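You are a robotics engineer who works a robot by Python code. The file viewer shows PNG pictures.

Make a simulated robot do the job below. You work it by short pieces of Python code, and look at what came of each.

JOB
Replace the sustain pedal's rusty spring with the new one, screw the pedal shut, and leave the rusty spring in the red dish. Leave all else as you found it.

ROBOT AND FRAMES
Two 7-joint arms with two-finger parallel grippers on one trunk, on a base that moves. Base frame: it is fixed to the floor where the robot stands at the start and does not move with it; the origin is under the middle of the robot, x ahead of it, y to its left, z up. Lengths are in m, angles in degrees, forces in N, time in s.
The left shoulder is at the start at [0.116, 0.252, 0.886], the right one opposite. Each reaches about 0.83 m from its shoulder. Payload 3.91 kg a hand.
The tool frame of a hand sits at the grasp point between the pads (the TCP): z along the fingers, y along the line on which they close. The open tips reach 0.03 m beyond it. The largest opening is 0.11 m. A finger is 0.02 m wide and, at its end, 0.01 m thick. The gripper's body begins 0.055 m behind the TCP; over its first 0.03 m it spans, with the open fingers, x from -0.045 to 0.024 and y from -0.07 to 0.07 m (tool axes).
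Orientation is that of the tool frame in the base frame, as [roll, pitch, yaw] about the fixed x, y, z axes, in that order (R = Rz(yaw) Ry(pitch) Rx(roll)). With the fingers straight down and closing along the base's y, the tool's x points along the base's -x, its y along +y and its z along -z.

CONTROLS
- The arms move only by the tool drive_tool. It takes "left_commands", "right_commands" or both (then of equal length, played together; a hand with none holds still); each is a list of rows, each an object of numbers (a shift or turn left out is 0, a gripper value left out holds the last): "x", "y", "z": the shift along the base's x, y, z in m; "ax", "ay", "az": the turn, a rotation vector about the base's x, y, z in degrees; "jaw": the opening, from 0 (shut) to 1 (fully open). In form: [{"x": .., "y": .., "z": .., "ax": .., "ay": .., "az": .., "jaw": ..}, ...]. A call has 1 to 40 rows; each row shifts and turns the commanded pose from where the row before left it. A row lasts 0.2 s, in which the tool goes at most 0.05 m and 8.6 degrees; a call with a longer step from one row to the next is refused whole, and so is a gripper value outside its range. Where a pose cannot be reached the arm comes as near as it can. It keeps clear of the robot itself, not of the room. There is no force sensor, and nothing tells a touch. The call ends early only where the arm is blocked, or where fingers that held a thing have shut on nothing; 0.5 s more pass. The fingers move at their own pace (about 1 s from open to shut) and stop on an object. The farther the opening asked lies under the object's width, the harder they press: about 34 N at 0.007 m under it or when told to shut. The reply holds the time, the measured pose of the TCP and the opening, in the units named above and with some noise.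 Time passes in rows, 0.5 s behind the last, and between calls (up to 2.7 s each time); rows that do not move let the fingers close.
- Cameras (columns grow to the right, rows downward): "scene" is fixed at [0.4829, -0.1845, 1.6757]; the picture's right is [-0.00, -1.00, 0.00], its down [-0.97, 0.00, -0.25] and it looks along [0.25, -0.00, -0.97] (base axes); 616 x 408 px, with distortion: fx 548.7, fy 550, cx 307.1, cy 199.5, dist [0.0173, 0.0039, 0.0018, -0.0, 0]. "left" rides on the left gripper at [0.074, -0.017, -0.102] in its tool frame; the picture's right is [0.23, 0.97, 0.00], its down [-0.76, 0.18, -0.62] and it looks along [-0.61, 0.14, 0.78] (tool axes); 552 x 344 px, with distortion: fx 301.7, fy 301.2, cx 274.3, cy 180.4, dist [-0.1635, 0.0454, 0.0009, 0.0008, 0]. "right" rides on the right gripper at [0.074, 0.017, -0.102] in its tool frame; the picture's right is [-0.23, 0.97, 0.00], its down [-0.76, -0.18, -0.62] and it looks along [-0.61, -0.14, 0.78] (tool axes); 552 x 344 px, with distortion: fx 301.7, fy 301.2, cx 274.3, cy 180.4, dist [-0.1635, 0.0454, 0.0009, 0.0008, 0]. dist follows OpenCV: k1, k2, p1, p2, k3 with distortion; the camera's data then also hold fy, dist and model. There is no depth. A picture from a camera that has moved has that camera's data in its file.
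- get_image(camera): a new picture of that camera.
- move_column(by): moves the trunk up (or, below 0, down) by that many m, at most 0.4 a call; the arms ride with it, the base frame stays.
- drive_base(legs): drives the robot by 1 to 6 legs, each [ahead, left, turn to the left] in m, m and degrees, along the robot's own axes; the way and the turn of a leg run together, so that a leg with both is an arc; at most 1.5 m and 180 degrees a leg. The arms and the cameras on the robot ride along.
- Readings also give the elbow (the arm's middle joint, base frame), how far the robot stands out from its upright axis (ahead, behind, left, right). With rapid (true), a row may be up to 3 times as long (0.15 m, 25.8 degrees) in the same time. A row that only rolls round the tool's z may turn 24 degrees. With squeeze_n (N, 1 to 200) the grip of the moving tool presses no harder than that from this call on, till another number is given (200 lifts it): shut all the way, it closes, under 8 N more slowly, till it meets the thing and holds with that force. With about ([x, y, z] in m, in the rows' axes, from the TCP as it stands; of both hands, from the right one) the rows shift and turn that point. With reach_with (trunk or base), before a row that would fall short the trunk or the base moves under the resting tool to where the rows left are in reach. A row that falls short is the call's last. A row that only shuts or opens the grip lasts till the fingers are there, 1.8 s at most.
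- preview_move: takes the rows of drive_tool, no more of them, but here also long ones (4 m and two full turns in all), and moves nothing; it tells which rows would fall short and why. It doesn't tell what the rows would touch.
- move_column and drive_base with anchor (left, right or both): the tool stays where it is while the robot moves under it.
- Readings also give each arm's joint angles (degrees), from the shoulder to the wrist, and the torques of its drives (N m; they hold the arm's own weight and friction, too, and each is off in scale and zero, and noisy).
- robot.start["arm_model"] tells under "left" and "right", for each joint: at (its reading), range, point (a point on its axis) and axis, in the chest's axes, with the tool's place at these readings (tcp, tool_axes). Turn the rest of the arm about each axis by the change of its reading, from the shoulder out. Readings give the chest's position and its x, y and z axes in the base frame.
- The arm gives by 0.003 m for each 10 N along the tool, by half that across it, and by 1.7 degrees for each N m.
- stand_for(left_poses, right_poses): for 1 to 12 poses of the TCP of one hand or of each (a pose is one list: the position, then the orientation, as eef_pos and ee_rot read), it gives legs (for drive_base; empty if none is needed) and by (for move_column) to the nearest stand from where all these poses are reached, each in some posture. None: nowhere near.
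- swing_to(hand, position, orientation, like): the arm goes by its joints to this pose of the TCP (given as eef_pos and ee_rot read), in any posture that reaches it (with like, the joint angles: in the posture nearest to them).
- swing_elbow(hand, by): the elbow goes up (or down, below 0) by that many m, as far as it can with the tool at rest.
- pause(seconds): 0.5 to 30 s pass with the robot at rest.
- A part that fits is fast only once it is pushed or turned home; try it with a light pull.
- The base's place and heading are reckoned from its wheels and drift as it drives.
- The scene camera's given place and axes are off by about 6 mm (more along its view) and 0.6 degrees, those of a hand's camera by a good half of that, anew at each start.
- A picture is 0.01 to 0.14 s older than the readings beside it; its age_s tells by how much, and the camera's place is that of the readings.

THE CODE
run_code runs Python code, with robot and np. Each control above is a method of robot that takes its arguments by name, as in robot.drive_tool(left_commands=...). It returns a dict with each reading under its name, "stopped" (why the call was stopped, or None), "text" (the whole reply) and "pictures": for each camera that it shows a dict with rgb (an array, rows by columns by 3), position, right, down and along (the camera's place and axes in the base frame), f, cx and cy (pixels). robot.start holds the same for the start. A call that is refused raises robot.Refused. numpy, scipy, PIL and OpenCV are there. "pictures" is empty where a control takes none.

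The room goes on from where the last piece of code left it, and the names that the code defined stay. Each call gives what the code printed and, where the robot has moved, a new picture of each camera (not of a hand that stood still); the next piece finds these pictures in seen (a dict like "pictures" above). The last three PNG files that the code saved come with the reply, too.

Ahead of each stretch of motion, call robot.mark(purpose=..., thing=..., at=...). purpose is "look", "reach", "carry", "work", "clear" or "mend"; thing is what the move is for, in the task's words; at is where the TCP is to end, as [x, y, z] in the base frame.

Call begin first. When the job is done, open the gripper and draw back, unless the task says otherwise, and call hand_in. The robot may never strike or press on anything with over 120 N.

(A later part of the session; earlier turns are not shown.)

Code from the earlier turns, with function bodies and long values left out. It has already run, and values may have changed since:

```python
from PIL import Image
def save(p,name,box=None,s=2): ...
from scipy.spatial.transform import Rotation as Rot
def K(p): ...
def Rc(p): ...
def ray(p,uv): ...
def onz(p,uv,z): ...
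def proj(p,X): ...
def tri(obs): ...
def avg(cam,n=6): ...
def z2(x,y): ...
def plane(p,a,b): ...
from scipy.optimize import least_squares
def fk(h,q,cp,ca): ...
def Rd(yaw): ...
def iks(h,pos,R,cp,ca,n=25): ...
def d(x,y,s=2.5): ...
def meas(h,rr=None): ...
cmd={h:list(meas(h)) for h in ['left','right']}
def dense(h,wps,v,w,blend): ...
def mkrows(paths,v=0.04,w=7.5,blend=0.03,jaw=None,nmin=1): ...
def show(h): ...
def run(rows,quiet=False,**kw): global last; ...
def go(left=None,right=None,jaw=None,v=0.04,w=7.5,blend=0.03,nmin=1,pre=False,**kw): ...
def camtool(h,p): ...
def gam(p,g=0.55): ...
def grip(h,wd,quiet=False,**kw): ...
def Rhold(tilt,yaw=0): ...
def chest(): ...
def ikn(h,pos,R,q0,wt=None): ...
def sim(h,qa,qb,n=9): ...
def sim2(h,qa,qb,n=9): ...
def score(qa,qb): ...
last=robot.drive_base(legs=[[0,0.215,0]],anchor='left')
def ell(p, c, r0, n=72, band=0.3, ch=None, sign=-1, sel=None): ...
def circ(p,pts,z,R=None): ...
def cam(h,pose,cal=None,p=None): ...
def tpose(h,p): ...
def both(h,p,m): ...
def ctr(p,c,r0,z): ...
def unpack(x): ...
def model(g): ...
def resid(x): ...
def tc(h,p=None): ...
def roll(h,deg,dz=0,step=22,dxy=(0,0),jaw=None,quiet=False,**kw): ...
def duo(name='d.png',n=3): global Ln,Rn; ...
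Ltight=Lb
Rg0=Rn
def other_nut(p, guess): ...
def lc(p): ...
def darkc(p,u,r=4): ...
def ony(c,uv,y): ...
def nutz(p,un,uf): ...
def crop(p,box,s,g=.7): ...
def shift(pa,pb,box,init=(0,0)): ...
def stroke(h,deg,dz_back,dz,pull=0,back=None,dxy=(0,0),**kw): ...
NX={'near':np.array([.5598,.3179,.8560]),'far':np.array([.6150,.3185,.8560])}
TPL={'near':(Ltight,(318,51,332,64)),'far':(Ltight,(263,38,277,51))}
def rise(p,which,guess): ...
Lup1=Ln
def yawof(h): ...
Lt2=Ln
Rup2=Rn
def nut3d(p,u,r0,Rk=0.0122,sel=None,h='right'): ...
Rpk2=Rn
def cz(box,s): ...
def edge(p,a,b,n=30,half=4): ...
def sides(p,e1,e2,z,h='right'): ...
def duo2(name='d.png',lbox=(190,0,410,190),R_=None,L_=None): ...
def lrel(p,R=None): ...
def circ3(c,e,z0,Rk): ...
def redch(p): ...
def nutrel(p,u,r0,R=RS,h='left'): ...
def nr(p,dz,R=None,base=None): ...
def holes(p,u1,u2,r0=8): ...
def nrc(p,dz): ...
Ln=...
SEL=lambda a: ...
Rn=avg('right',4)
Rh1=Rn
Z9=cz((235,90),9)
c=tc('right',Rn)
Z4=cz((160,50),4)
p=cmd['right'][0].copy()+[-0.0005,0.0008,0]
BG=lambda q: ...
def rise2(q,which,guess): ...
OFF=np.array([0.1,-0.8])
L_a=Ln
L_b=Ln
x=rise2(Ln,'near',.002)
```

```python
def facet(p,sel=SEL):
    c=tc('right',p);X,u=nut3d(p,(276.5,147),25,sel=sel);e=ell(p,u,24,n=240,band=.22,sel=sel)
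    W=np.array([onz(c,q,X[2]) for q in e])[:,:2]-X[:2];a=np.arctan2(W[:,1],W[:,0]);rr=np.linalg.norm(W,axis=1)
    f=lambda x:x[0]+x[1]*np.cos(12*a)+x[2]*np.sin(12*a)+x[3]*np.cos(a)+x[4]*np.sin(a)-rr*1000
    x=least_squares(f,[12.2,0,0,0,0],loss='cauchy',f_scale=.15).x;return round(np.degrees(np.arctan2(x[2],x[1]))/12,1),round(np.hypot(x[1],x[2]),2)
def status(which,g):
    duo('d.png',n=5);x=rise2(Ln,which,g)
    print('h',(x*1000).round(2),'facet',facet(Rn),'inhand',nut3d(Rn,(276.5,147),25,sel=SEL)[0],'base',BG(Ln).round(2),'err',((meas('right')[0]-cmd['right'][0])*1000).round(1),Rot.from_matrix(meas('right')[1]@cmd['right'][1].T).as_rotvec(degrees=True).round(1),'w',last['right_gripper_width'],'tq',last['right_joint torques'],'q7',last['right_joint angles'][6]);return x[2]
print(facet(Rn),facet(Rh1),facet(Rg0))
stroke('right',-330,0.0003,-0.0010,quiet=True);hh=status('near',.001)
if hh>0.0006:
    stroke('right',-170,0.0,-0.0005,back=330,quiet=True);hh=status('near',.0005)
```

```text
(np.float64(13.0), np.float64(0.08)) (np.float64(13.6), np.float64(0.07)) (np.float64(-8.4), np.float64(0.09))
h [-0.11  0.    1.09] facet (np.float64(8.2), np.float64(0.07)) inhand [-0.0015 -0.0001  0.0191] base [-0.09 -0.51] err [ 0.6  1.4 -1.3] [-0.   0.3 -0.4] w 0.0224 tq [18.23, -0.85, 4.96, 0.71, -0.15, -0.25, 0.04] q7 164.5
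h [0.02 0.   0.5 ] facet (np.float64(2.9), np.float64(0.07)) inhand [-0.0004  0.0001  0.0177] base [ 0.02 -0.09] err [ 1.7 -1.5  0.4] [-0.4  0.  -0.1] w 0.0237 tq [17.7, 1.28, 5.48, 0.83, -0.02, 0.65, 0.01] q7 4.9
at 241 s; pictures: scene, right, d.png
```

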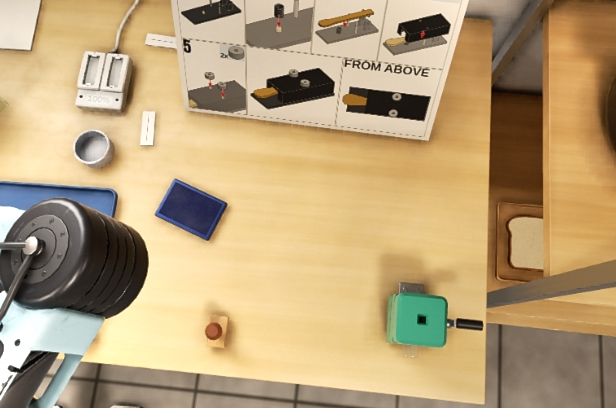

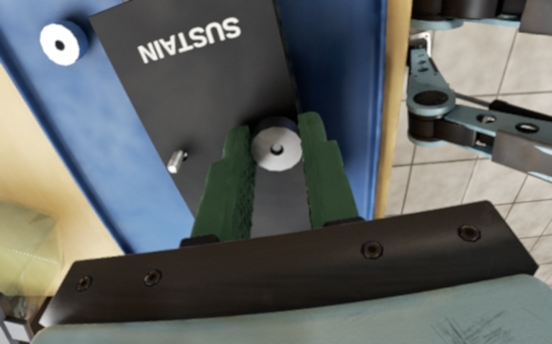

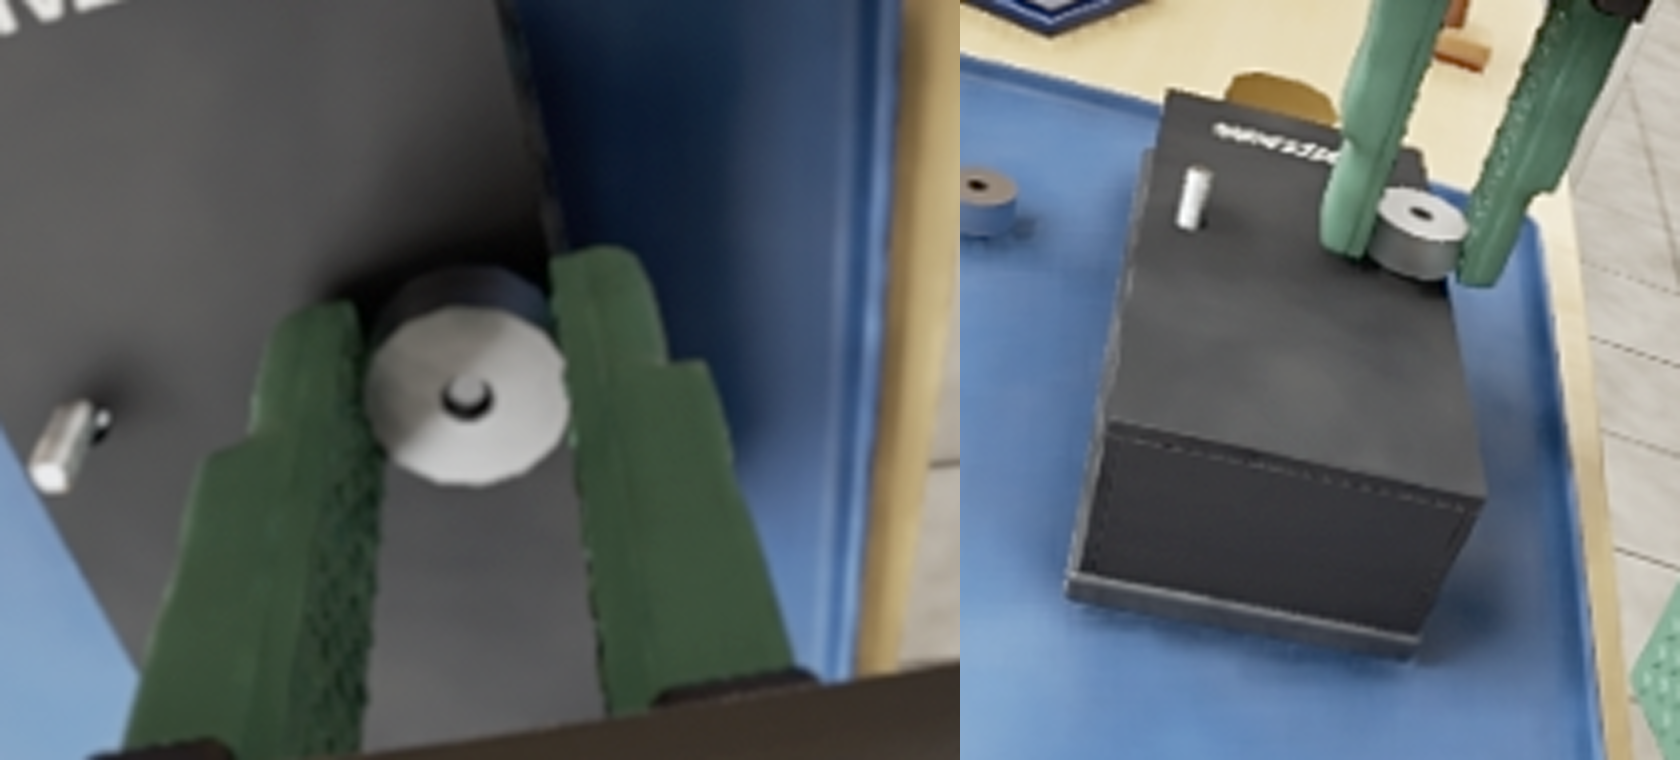

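```python
def tight(): return last['right_joint torques'][6]>0.2 or last['stopped']
def strip(ims,name): Image.fromarray(np.hstack([crop(q,(243,112,311,178),5,.8) for q in ims[-5:]])).save(name)
ims=[Rn]
for k in range(2):
    roll('right',-80,dz=-0.00022,step=20,quiet=True);hh=status('near',0);ims.append(Rn)
    if tight(): break
strip(ims,'r.png')
```

```text
h [  4.97   0.   -15.64] facet (np.float64(1.6), np.float64(0.06)) inhand [0.0006 0.0001 0.0165] base [ 0.04 -0.3 ] err [ 0.5 -0.6 -0.7] [-0.4  0.1 -0.1] w 0.0236 tq [17.9, 0.98, 6.0, 0.53, -0.34, 0.57, 0.02] q7 84.5
h [-0.22  0.    0.05] facet (np.float64(-1.1), np.float64(0.08)) inhand [-0.0007 -0.0001  0.0185] base [ 0.02 -0.28] err [ 0.6 -0.5 -0.9] [-0.2 -0.2 -0.2] w 0.0236 tq [17.65, -0.14, 5.44, 1.08, -0.02, 0.79, -0.06] q7 164.6
at 243 s; pictures: scene, right, d.png, r.png
```

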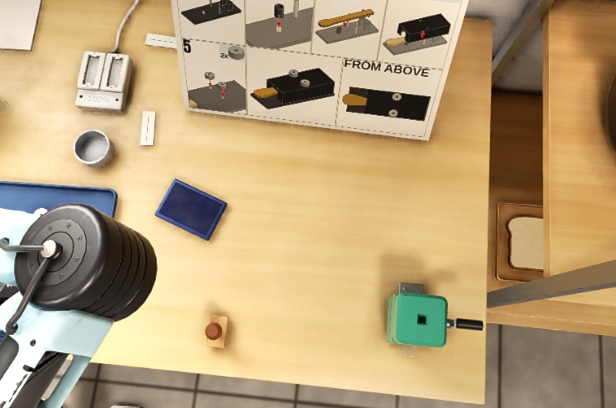

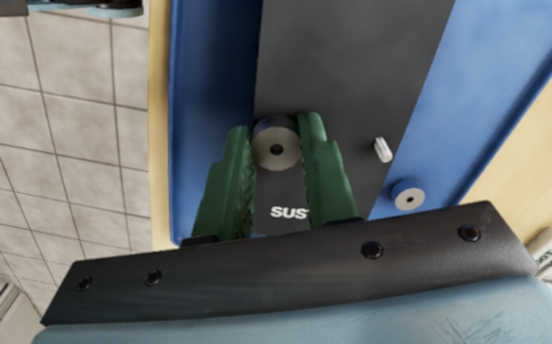

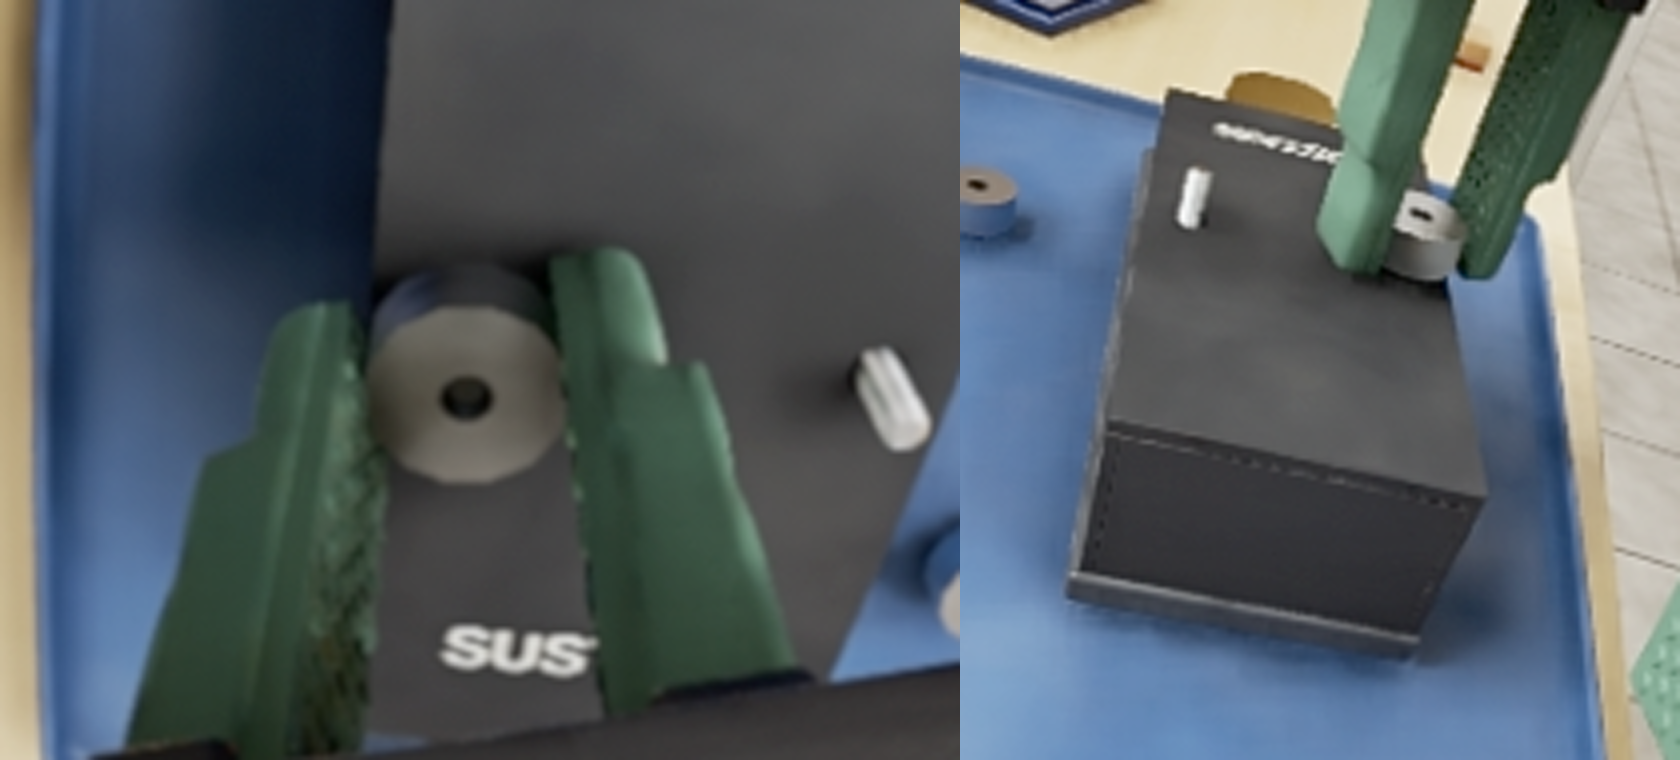

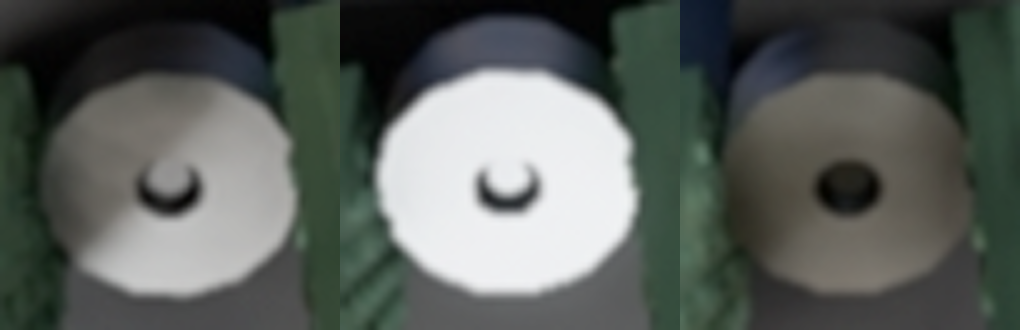

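```python
stroke('right',-30,0.0,-0.0001,back=330,quiet=True);hh=status('near',0);ims=[Rn];tot=30
while not tight() and tot<320:
    roll('right',-50,dz=-0.00014,step=17,quiet=True);tot+=50;print(tot,end=' ');hh=status('near',0);ims.append(Rn)
    if abs(BG(Ln)[0])>1.5: break
strip(ims,'r.png')
```

```text
h [0.11 0.   0.65] facet (np.float64(-5.7), np.float64(0.09)) inhand [-0.0001  0.      0.0183] base [ 0.15 -0.62] err [ 0.6 -0.9 -0.7] [ 0.  -0.  -0.4] w 0.024 tq [17.75, 0.49, 5.85, 1.16, 0.12, 0.75, -0.01] q7 -134.5
80 h [ -6.53   0.   -16.13] facet (np.float64(-5.4), np.float64(0.08)) inhand [-0.0003  0.0001  0.0184] base [-0.14 -0.02] err [ 0.7 -0.7 -0.8] [-0.1  0.3 -0.1] w 0.024 tq [17.87, 1.29, 5.69, 0.23, -0.19, 0.56, 0.02] q7 -85.1
130 h [ -2.94   0.   -10.91] facet (np.float64(-4.6), np.float64(0.07)) inhand [-0.0006  0.0001  0.0175] base [0.11 0.05] err [ 0.9 -1.8 -1.6] [-0.1  0.  -0. ] w 0.0225 tq [17.64, 0.96, 6.34, 0.51, 0.17, 0.56, 0.16] q7 -35.1
180 h [-0.15  0.    0.01] facet (np.float64(10.0), np.float64(0.07)) inhand [0.0006 0.0001 0.0173] base [ 0.31 -0.34] err [ 0.3  0.2 -1.5] [-0.1  0.1 -0.3] w 0.0234 tq [18.6, 0.58, 5.78, 1.21, 0.09, -0.14, 0.0] q7 14.9
230 h [ 0.36  0.   -0.32] facet (np.float64(11.8), np.float64(0.06)) inhand [0.0012 0.0001 0.0164] base [ 0.19 -0.08] err [ 0.6 -0.1 -1.3] [-0.  -0.  -0.2] w 0.0229 tq [18.53, -0.24, 5.61, 1.02, 0.38, -0.12, -0.13] q7 64.6
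280 h [  4.6    0.   -15.89] facet (np.float64(12.8), np.float64(0.06)) inhand [0.0008 0.0001 0.0164] base [ 0.12 -0.25] err [-0.9 -2.5 -1.5] [-0.2 -0.2 -0.1] w 0.0227 tq [18.47, 0.29, 6.5, 1.28, 0.06, 0.77, 0.27] q7 114.5
at 255 s; pictures: scene, right, d.png, r.png
```

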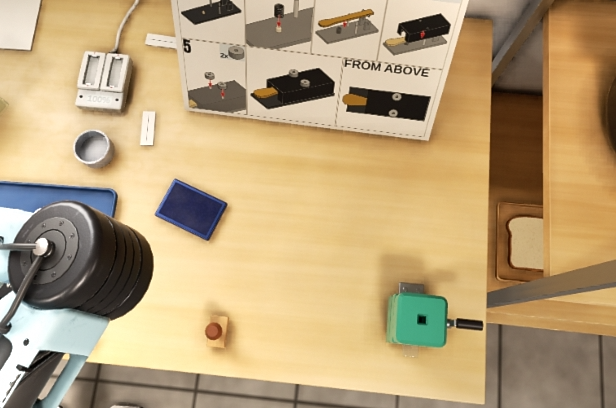

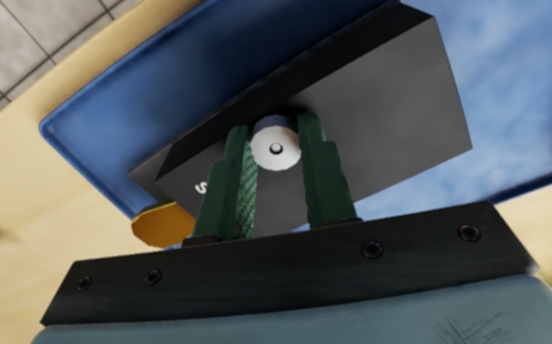

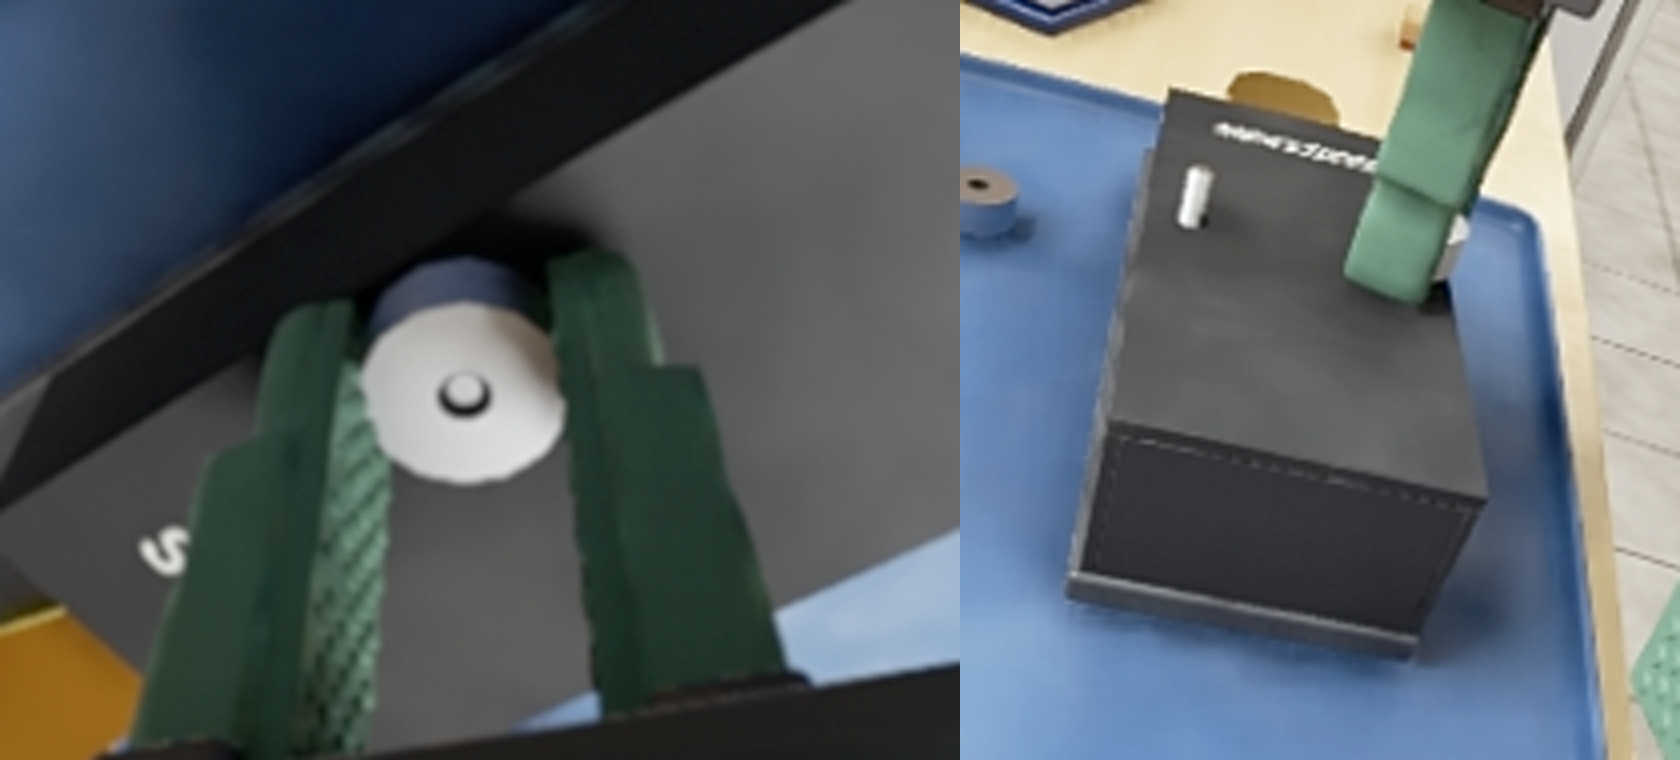

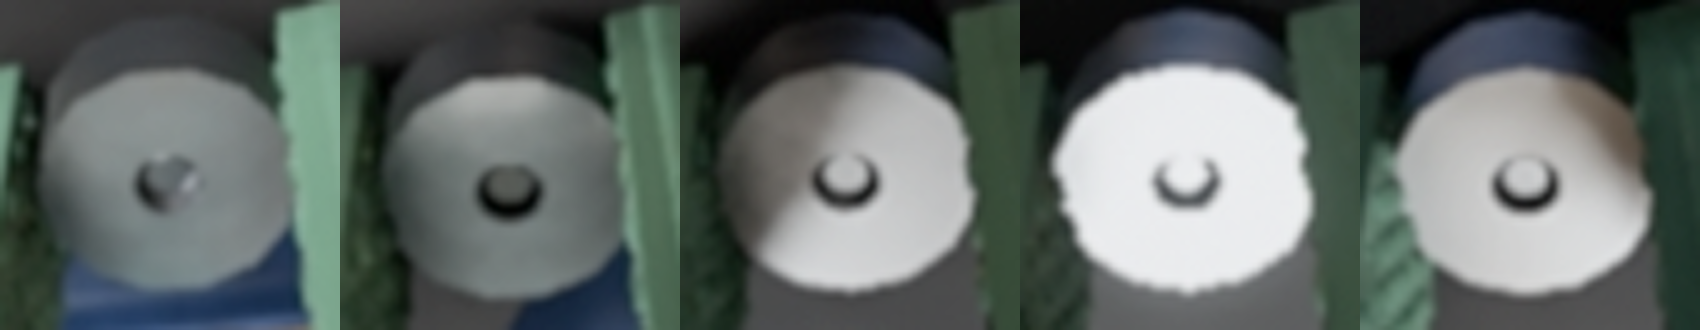

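```python
R_a=Rn
roll('right',-12,step=4,quiet=True,squeeze_n=28);status('near',0);R_b=Rn
run({'right':[dict(z=0.0012)]},quiet=True);status('near',0)
print('pull: cover shift in hand view',shift(R_b,Rn,(400,10,480,160)),shift(R_b,Rn,(190,175,235,215)))
strip([R_a,R_b,Rn],'r.png')
```

```text
h [  9.23   0.   -14.39] facet (np.float64(11.0), np.float64(0.06)) inhand [0.0003 0.     0.017 ] base [0.08 0.04] err [-1.1 -2.5 -1.5] [-0.4 -0.   0.6] w 0.0231 tq [18.34, 0.38, 6.59, 0.92, 0.2, 0.65, 0.64] q7 125.9
h [  9.22   0.   -14.18] facet (np.float64(11.2), np.float64(0.06)) inhand [0.0002 0.     0.0171] base [ 0.25 -0.25] err [-1.1 -2.5 -2.7] [-0.3 -0.1  0.3] w 0.0231 tq [21.14, -0.63, 7.39, 1.13, 0.36, -0.33, 0.34] q7 126.2
pull: cover shift in hand view [-0.1263 -0.7023] [0.048  0.5596]
at 256 s; pictures: scene, right, d.png, r.png
```

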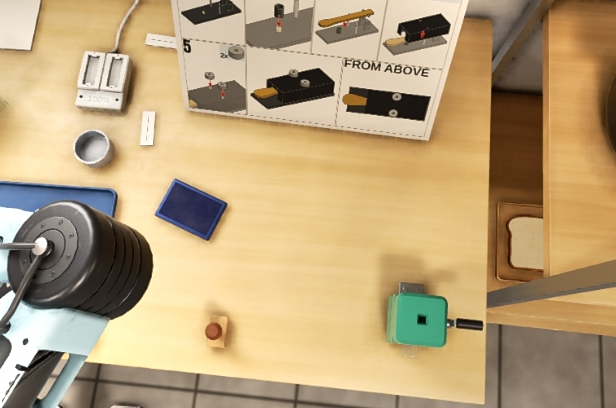

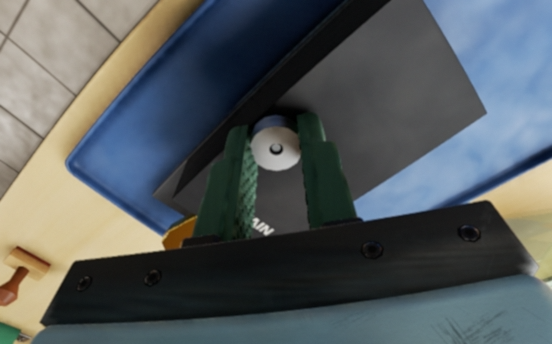

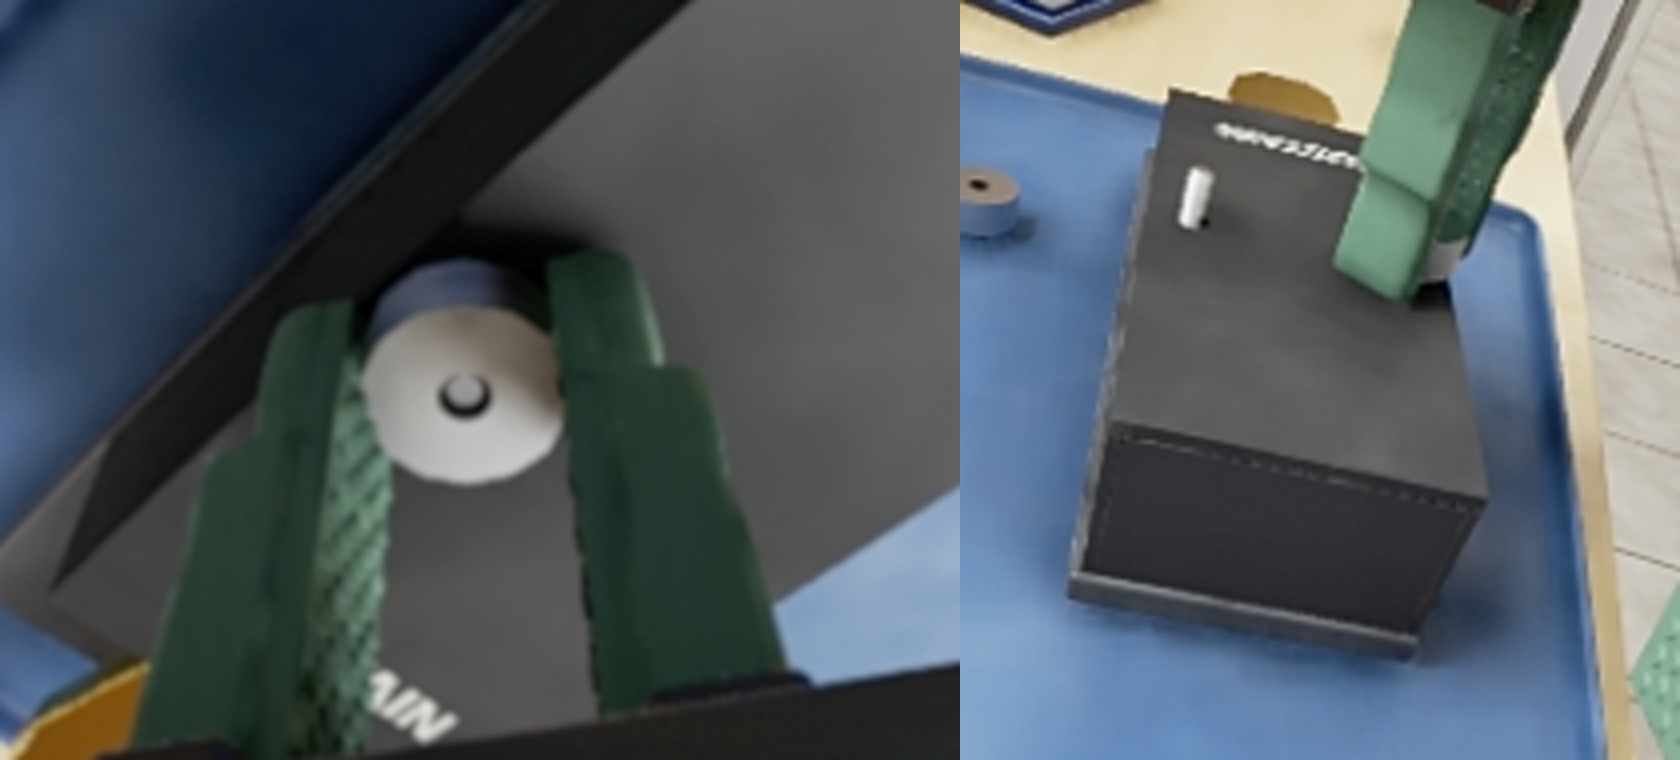

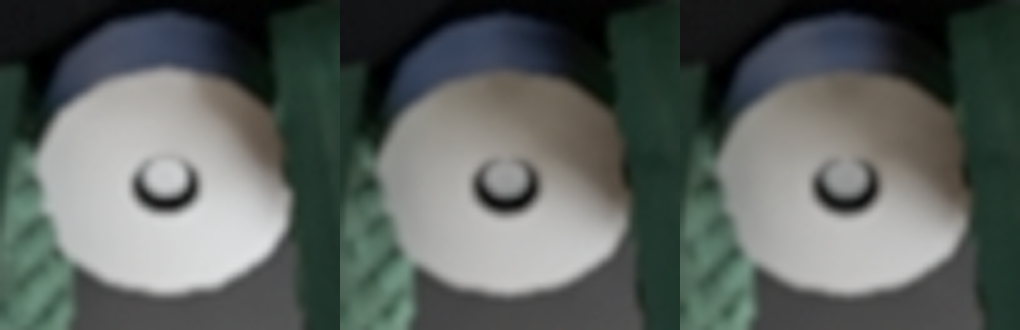

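```python
def outline(p,u,r0,sel=None):
    c=tc('right',p);X,u=nut3d(p,u,r0,sel=sel);e=ell(p,u,r0,n=360,band=.22,sel=sel)
    W=np.array([onz(c,q,X[2]) for q in e])[:,:2]-X[:2];return np.arctan2(W[:,1],W[:,0]),np.linalg.norm(W,axis=1)*1000
a,rr=outline(Rpk2,(257,34),32);hs={n:round(float(abs(np.mean((rr-rr.mean())*np.exp(1j*n*a)))*2),3) for n in range(8,20)};print(hs);NF=max(hs,key=hs.get)
def facet(p,sel=SEL,u=(276.5,147),r0=24):
    a,rr=outline(p,u,r0,sel)
    f=lambda x:x[0]+x[1]*np.cos(NF*a)+x[2]*np.sin(NF*a)+x[3]*np.cos(a)+x[4]*np.sin(a)-rr
    x=least_squares(f,[12.2,0,0,0,0],loss='cauchy',f_scale=.15).x;return round(float(np.degrees(np.arctan2(x[2],x[1]))/NF),1),round(float(np.hypot(x[1],x[2])),2)
print([facet(q) for q in ims+[R_b,Rn]])
robot.mark(purpose='clear',thing='first thumb nut',at=[0.56,0.317,0.9])
grip('right',0.038);duo('d0.png',n=4);print(facet(Rn),nut3d(Rn,(276.5,147),25))
robot.mark(purpose='reach',thing='second thumb nut',at=[0.678,0.246,0.82])
p=cmd['right'][0].copy();G2=np.array([0.6765,0.2455,0.8205])
kw=dict(right=[(p+[0,0,0.03],Rd(160),0.015),(G2+[-0.005,0.005,0.085],Rd(225)),(G2+[0,0,0.022],Rd(270))],w=8.4,blend=0.015)
go(pre=True,**kw);go(**kw)
duo('d.png',n=6);X,u=nut3d(Rn,(276,126),21.5);print(X,u,rise2(Ln,'near',0)*1000)
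```

```text
{8: 0.01, 9: 0.001, 10: 0.006, 11: 0.007, 12: 0.005, 13: 0.007, 14: 0.107, 15: 0.005, 16: 0.004, 17: 0.007, 18: 0.008, 19: 0.005}
[(-4.4, 0.12), (-4.7, 0.12), (-3.0, 0.1), (9.2, 0.09), (11.4, 0.1), (-12.1, 0.1), (12.1, 0.09), (11.7, 0.09)]
right pos [0.5596 0.3153 0.873 ] err mm [ 0.8 -2.  -2.2] rot [-179.8, 0.1, 147.8] rerr [-0.22  0.02 -0.2 ] w 0.0375 
   q [-57.3, 143.9, 68.4, 130.6, 81.8, -73.4, 126.6] tq [17.79, 0.26, 5.74, 0.8, 0.1, -0.1, -0.07] chest z 1.1463
(11.3, 0.1) (array([0.0007, 0.    , 0.0177]), array([275.925 , 147.6358]))
17 rows: every row is in reach
right pos [0.6767 0.2457 0.8408] err mm [ 0.2  0.2 -1.7] rot [180.0, 0.1, -90.2] rerr [ 0.1 -0.  -0.2] w 0.0375 
   q [-56.2, 139.1, 62.4, 108.3, 87.9, -66.5, -23.6] tq [21.11, 0.92, 6.84, 0.04, 0.24, -0.26, -0.01] chest z 1.1444
[-0.0013 -0.0013  0.0401] [274.1203 128.8298] [-0.1584  0.     -0.137 ]
at 262 s; pictures: scene, right, d0.png, d.png
```

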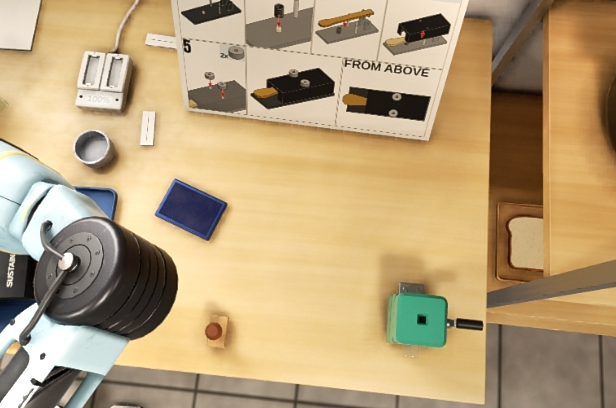

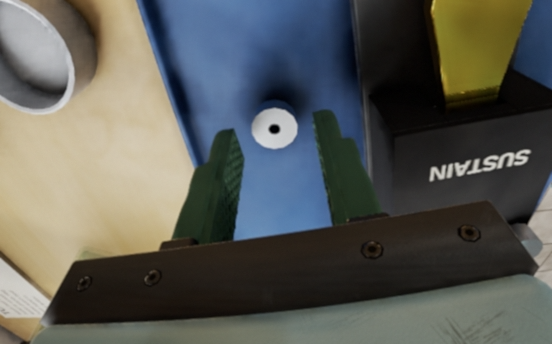

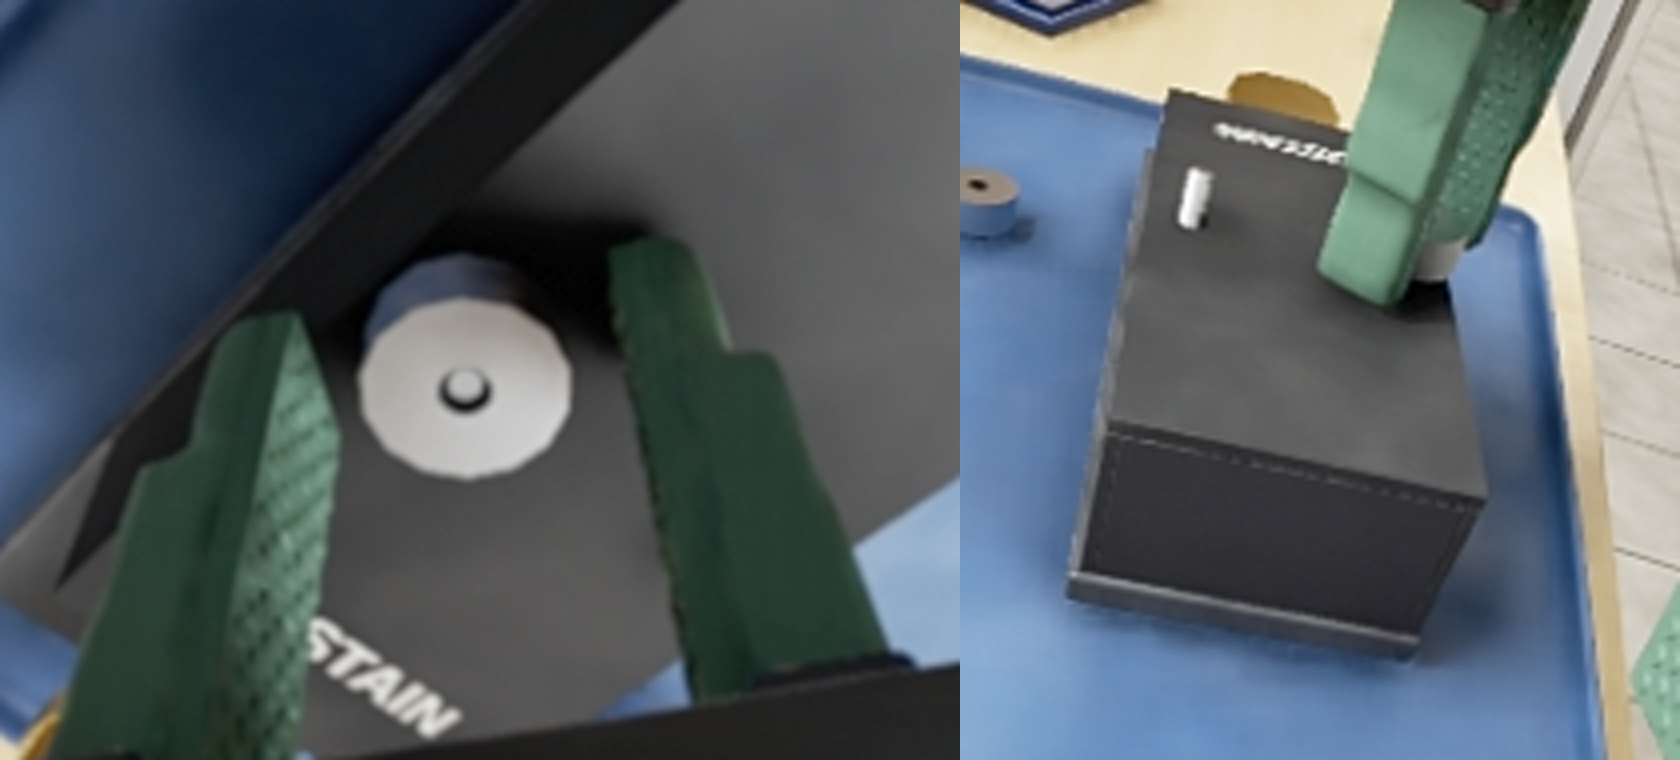

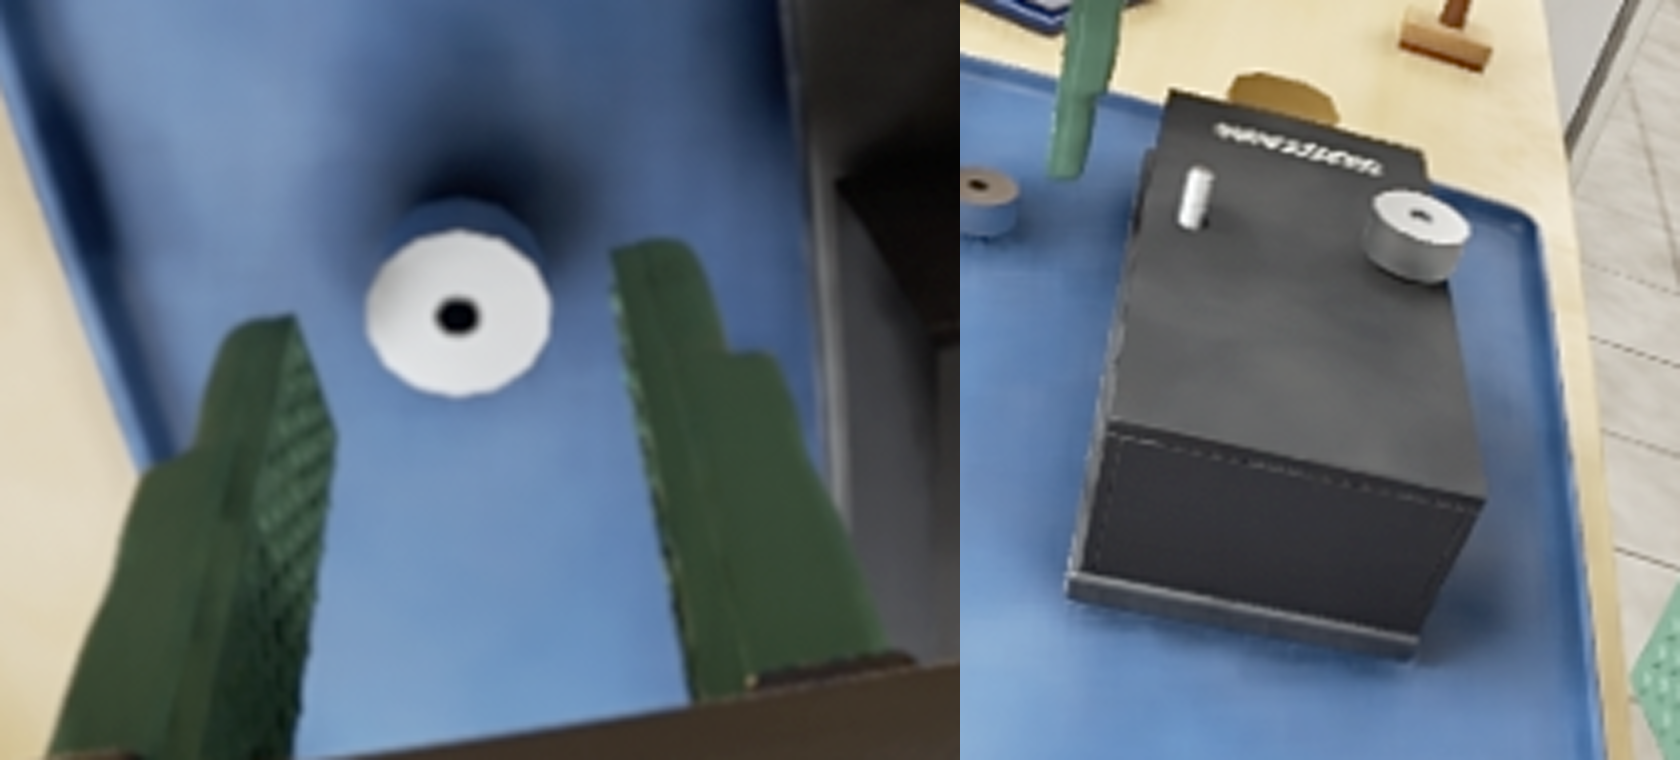

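```python
mv=cmd['right'][1]@(X-[0,0,0.0188]);p=cmd['right'][0].copy()
go(right=[(p+[mv[0],mv[1],-0.008],None),(p+mv,None)],v=0.008,blend=0.003)
Rn=avg('right',4);Xo,u=nut3d(Rn,(276,148),25);print('open',Xo,u)
grip('right',0)
Rn=avg('right',4);Rh2=Rn;Xg,u=nut3d(Rn,(276,148),25,sel=SEL);print('held',Xg,u,'ref',nut3d(Rup2,(276.5,147),25,sel=SEL))
robot.mark(purpose='carry',thing='second thumb nut',at=[0.615,0.318,0.878])
p=cmd['right'][0].copy();U2=np.array([0.6143,0.318,0.898])
kw=dict(right=[(p+[0,0,0.02],Rd(278),0.015),(p+[0,0,0.085],Rd(340)),(U2+[0,0,0.006],Rd(424)),(U2,Rd(432))],w=8.4,blend=0.02)
go(pre=True,**kw);go(**kw)
duo('d.png',n=6)
Image.fromarray(np.hstack([crop(Rup2,(235,90,325,180),9),crop(Rn,(235,90,325,180),9)])).save('r.png')
```

```text
right pos [0.6784 0.2448 0.8187] err mm [ 0.6 -2.  -2.5] rot [180.0, 0.1, -90.3] rerr [ 0.1 -0.  -0.3] w 0.0375 
   q [-58.2, 140.2, 61.2, 106.6, 86.2, -64.3, -23.4] tq [21.19, 0.18, 6.53, 0.68, 0.07, -0.14, -0.08] chest z 1.1444
open [-0.001 -0.     0.019] [276.5907 149.2396]
right pos [0.6785 0.2449 0.8187] err mm [ 0.7 -1.9 -2.5] rot [-179.9, 0.1, -90.3] rerr [ 0.1 -0.1 -0.3] w 0.0237 
   q [-58.2, 140.2, 61.2, 106.6, 86.2, -64.2, -23.4] tq [20.58, 0.0, 6.45, 0.59, 0.16, -0.14, -0.14] chest z 1.1444
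held [-0.0012  0.      0.0194] [276.7983 149.1572] ref (array([-0.0008, -0.0001,  0.0213]), array([276.3631, 146.3031]))
22 rows: every row is in reach
right pos [0.6146 0.3177 0.8969] err mm [ 0.3 -0.3 -1.1] rot [-179.9, -0.1, 71.9] rerr [ 0.13  0.06 -0.1 ] w 0.0238 
   q [-52.0, 145.3, 68.2, 120.7, 90.2, -72.0, -168.1] tq [19.59, 0.21, 6.32, -0.39, 0.07, -0.07, -0.16] chest z 1.1447
at 269 s; pictures: scene, right, d.png, r.png
```

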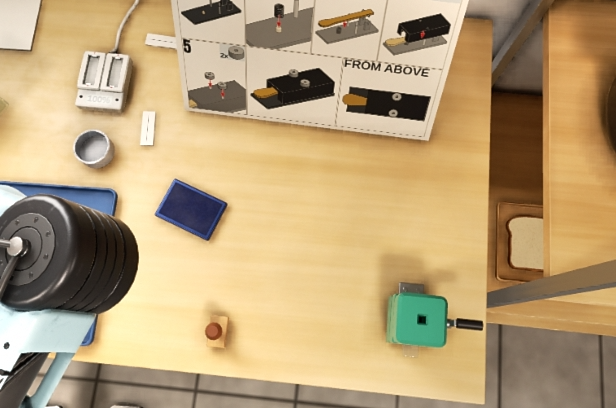

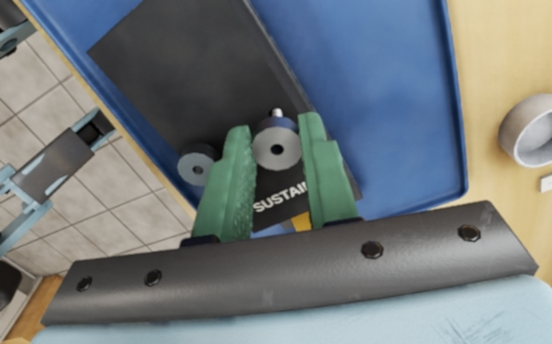

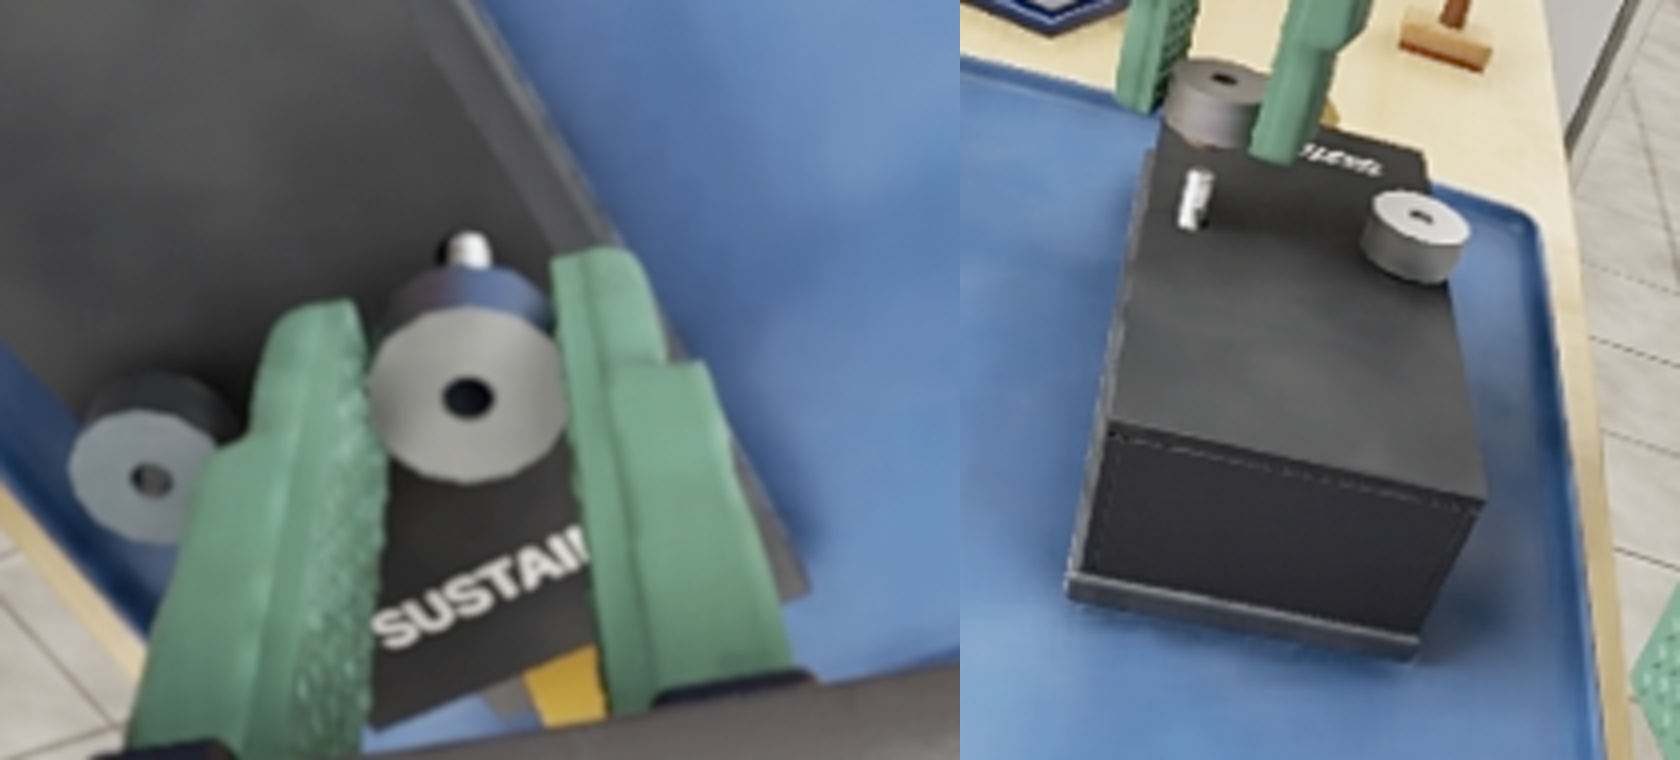

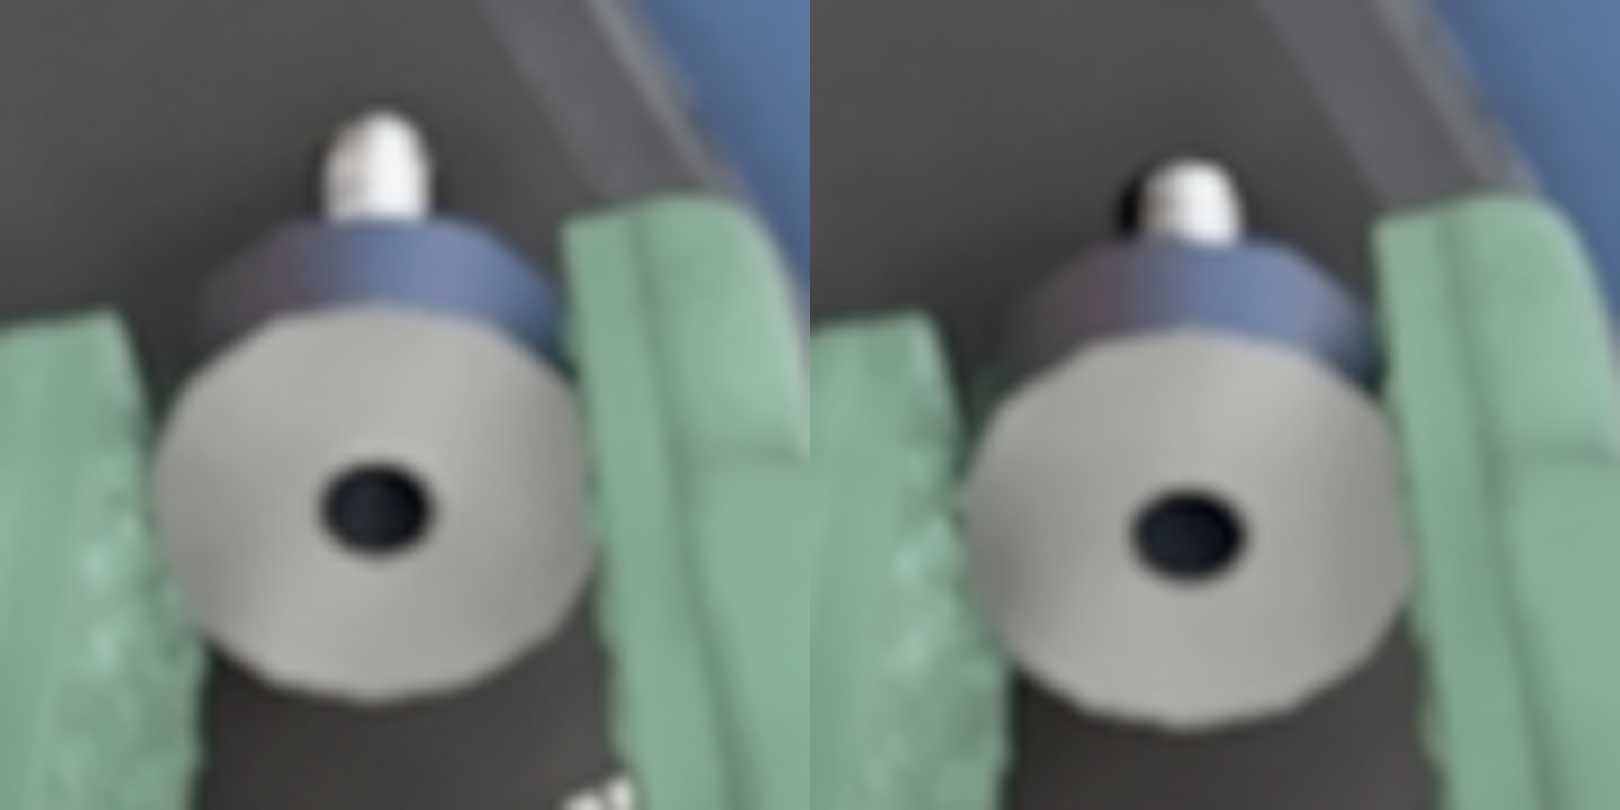

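```python
TPL['far']=(Lt2,(263,38,277,51));OFF=np.array([-0.3,-0.8])
print(rise2(Ln,'far',.021)*1000)
p=cmd['right'][0]+cmd['right'][1]@np.array([0.0006,0.0003,0])
go(right=[(p+[0,0,-0.003],None),(p+[0,0,-0.0115],None)],v=0.003,blend=0.001)
duo('d0.png',n=4);x=rise2(Ln,'far',.01);print(x*1000,nut3d(Rn,(276,149),25,sel=SEL))
if x[2]<0.0115:
    go(right=[(cmd['right'][0]+[0,0,0.003-x[2]-0.0013],None)],v=0.003)
    duo('d.png',n=4);x=rise2(Ln,'far',.003);print(x*1000,nut3d(Rn,(276,149),25,sel=SEL))
```

```text
[-1.5335  0.     21.5522]
right pos [0.6147 0.3194 0.8852] err mm [-0.1  0.9 -1.3] rot [-179.9, -0.1, 71.8] rerr [ 0.13  0.06 -0.2 ] w 0.0238 
   q [-53.0, 145.7, 67.1, 120.3, 88.8, -70.9, -167.7] tq [19.85, -0.01, 6.45, 0.59, 0.15, -0.02, 0.02] chest z 1.1447
[-0.571  0.     9.549] (array([-0.0013, -0.0001,  0.0194]), array([276.615 , 149.2182]))
right pos [0.615  0.3179 0.8789] err mm [ 0.2 -0.6  0.2] rot [-179.9, -0.2, 71.8] rerr [ 0.22  0.03 -0.2 ] w 0.0238 
   q [-53.6, 145.9, 66.5, 120.0, 87.9, -70.2, -167.7] tq [20.63, -1.62, 5.45, 0.25, -0.19, -0.66, -0.03] chest z 1.1447
[0.3206 0.     2.9207] (array([-0.001 , -0.    ,  0.0191]), array([276.6149, 149.0924]))
at 271 s; pictures: scene, right, d0.png, d.png
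```

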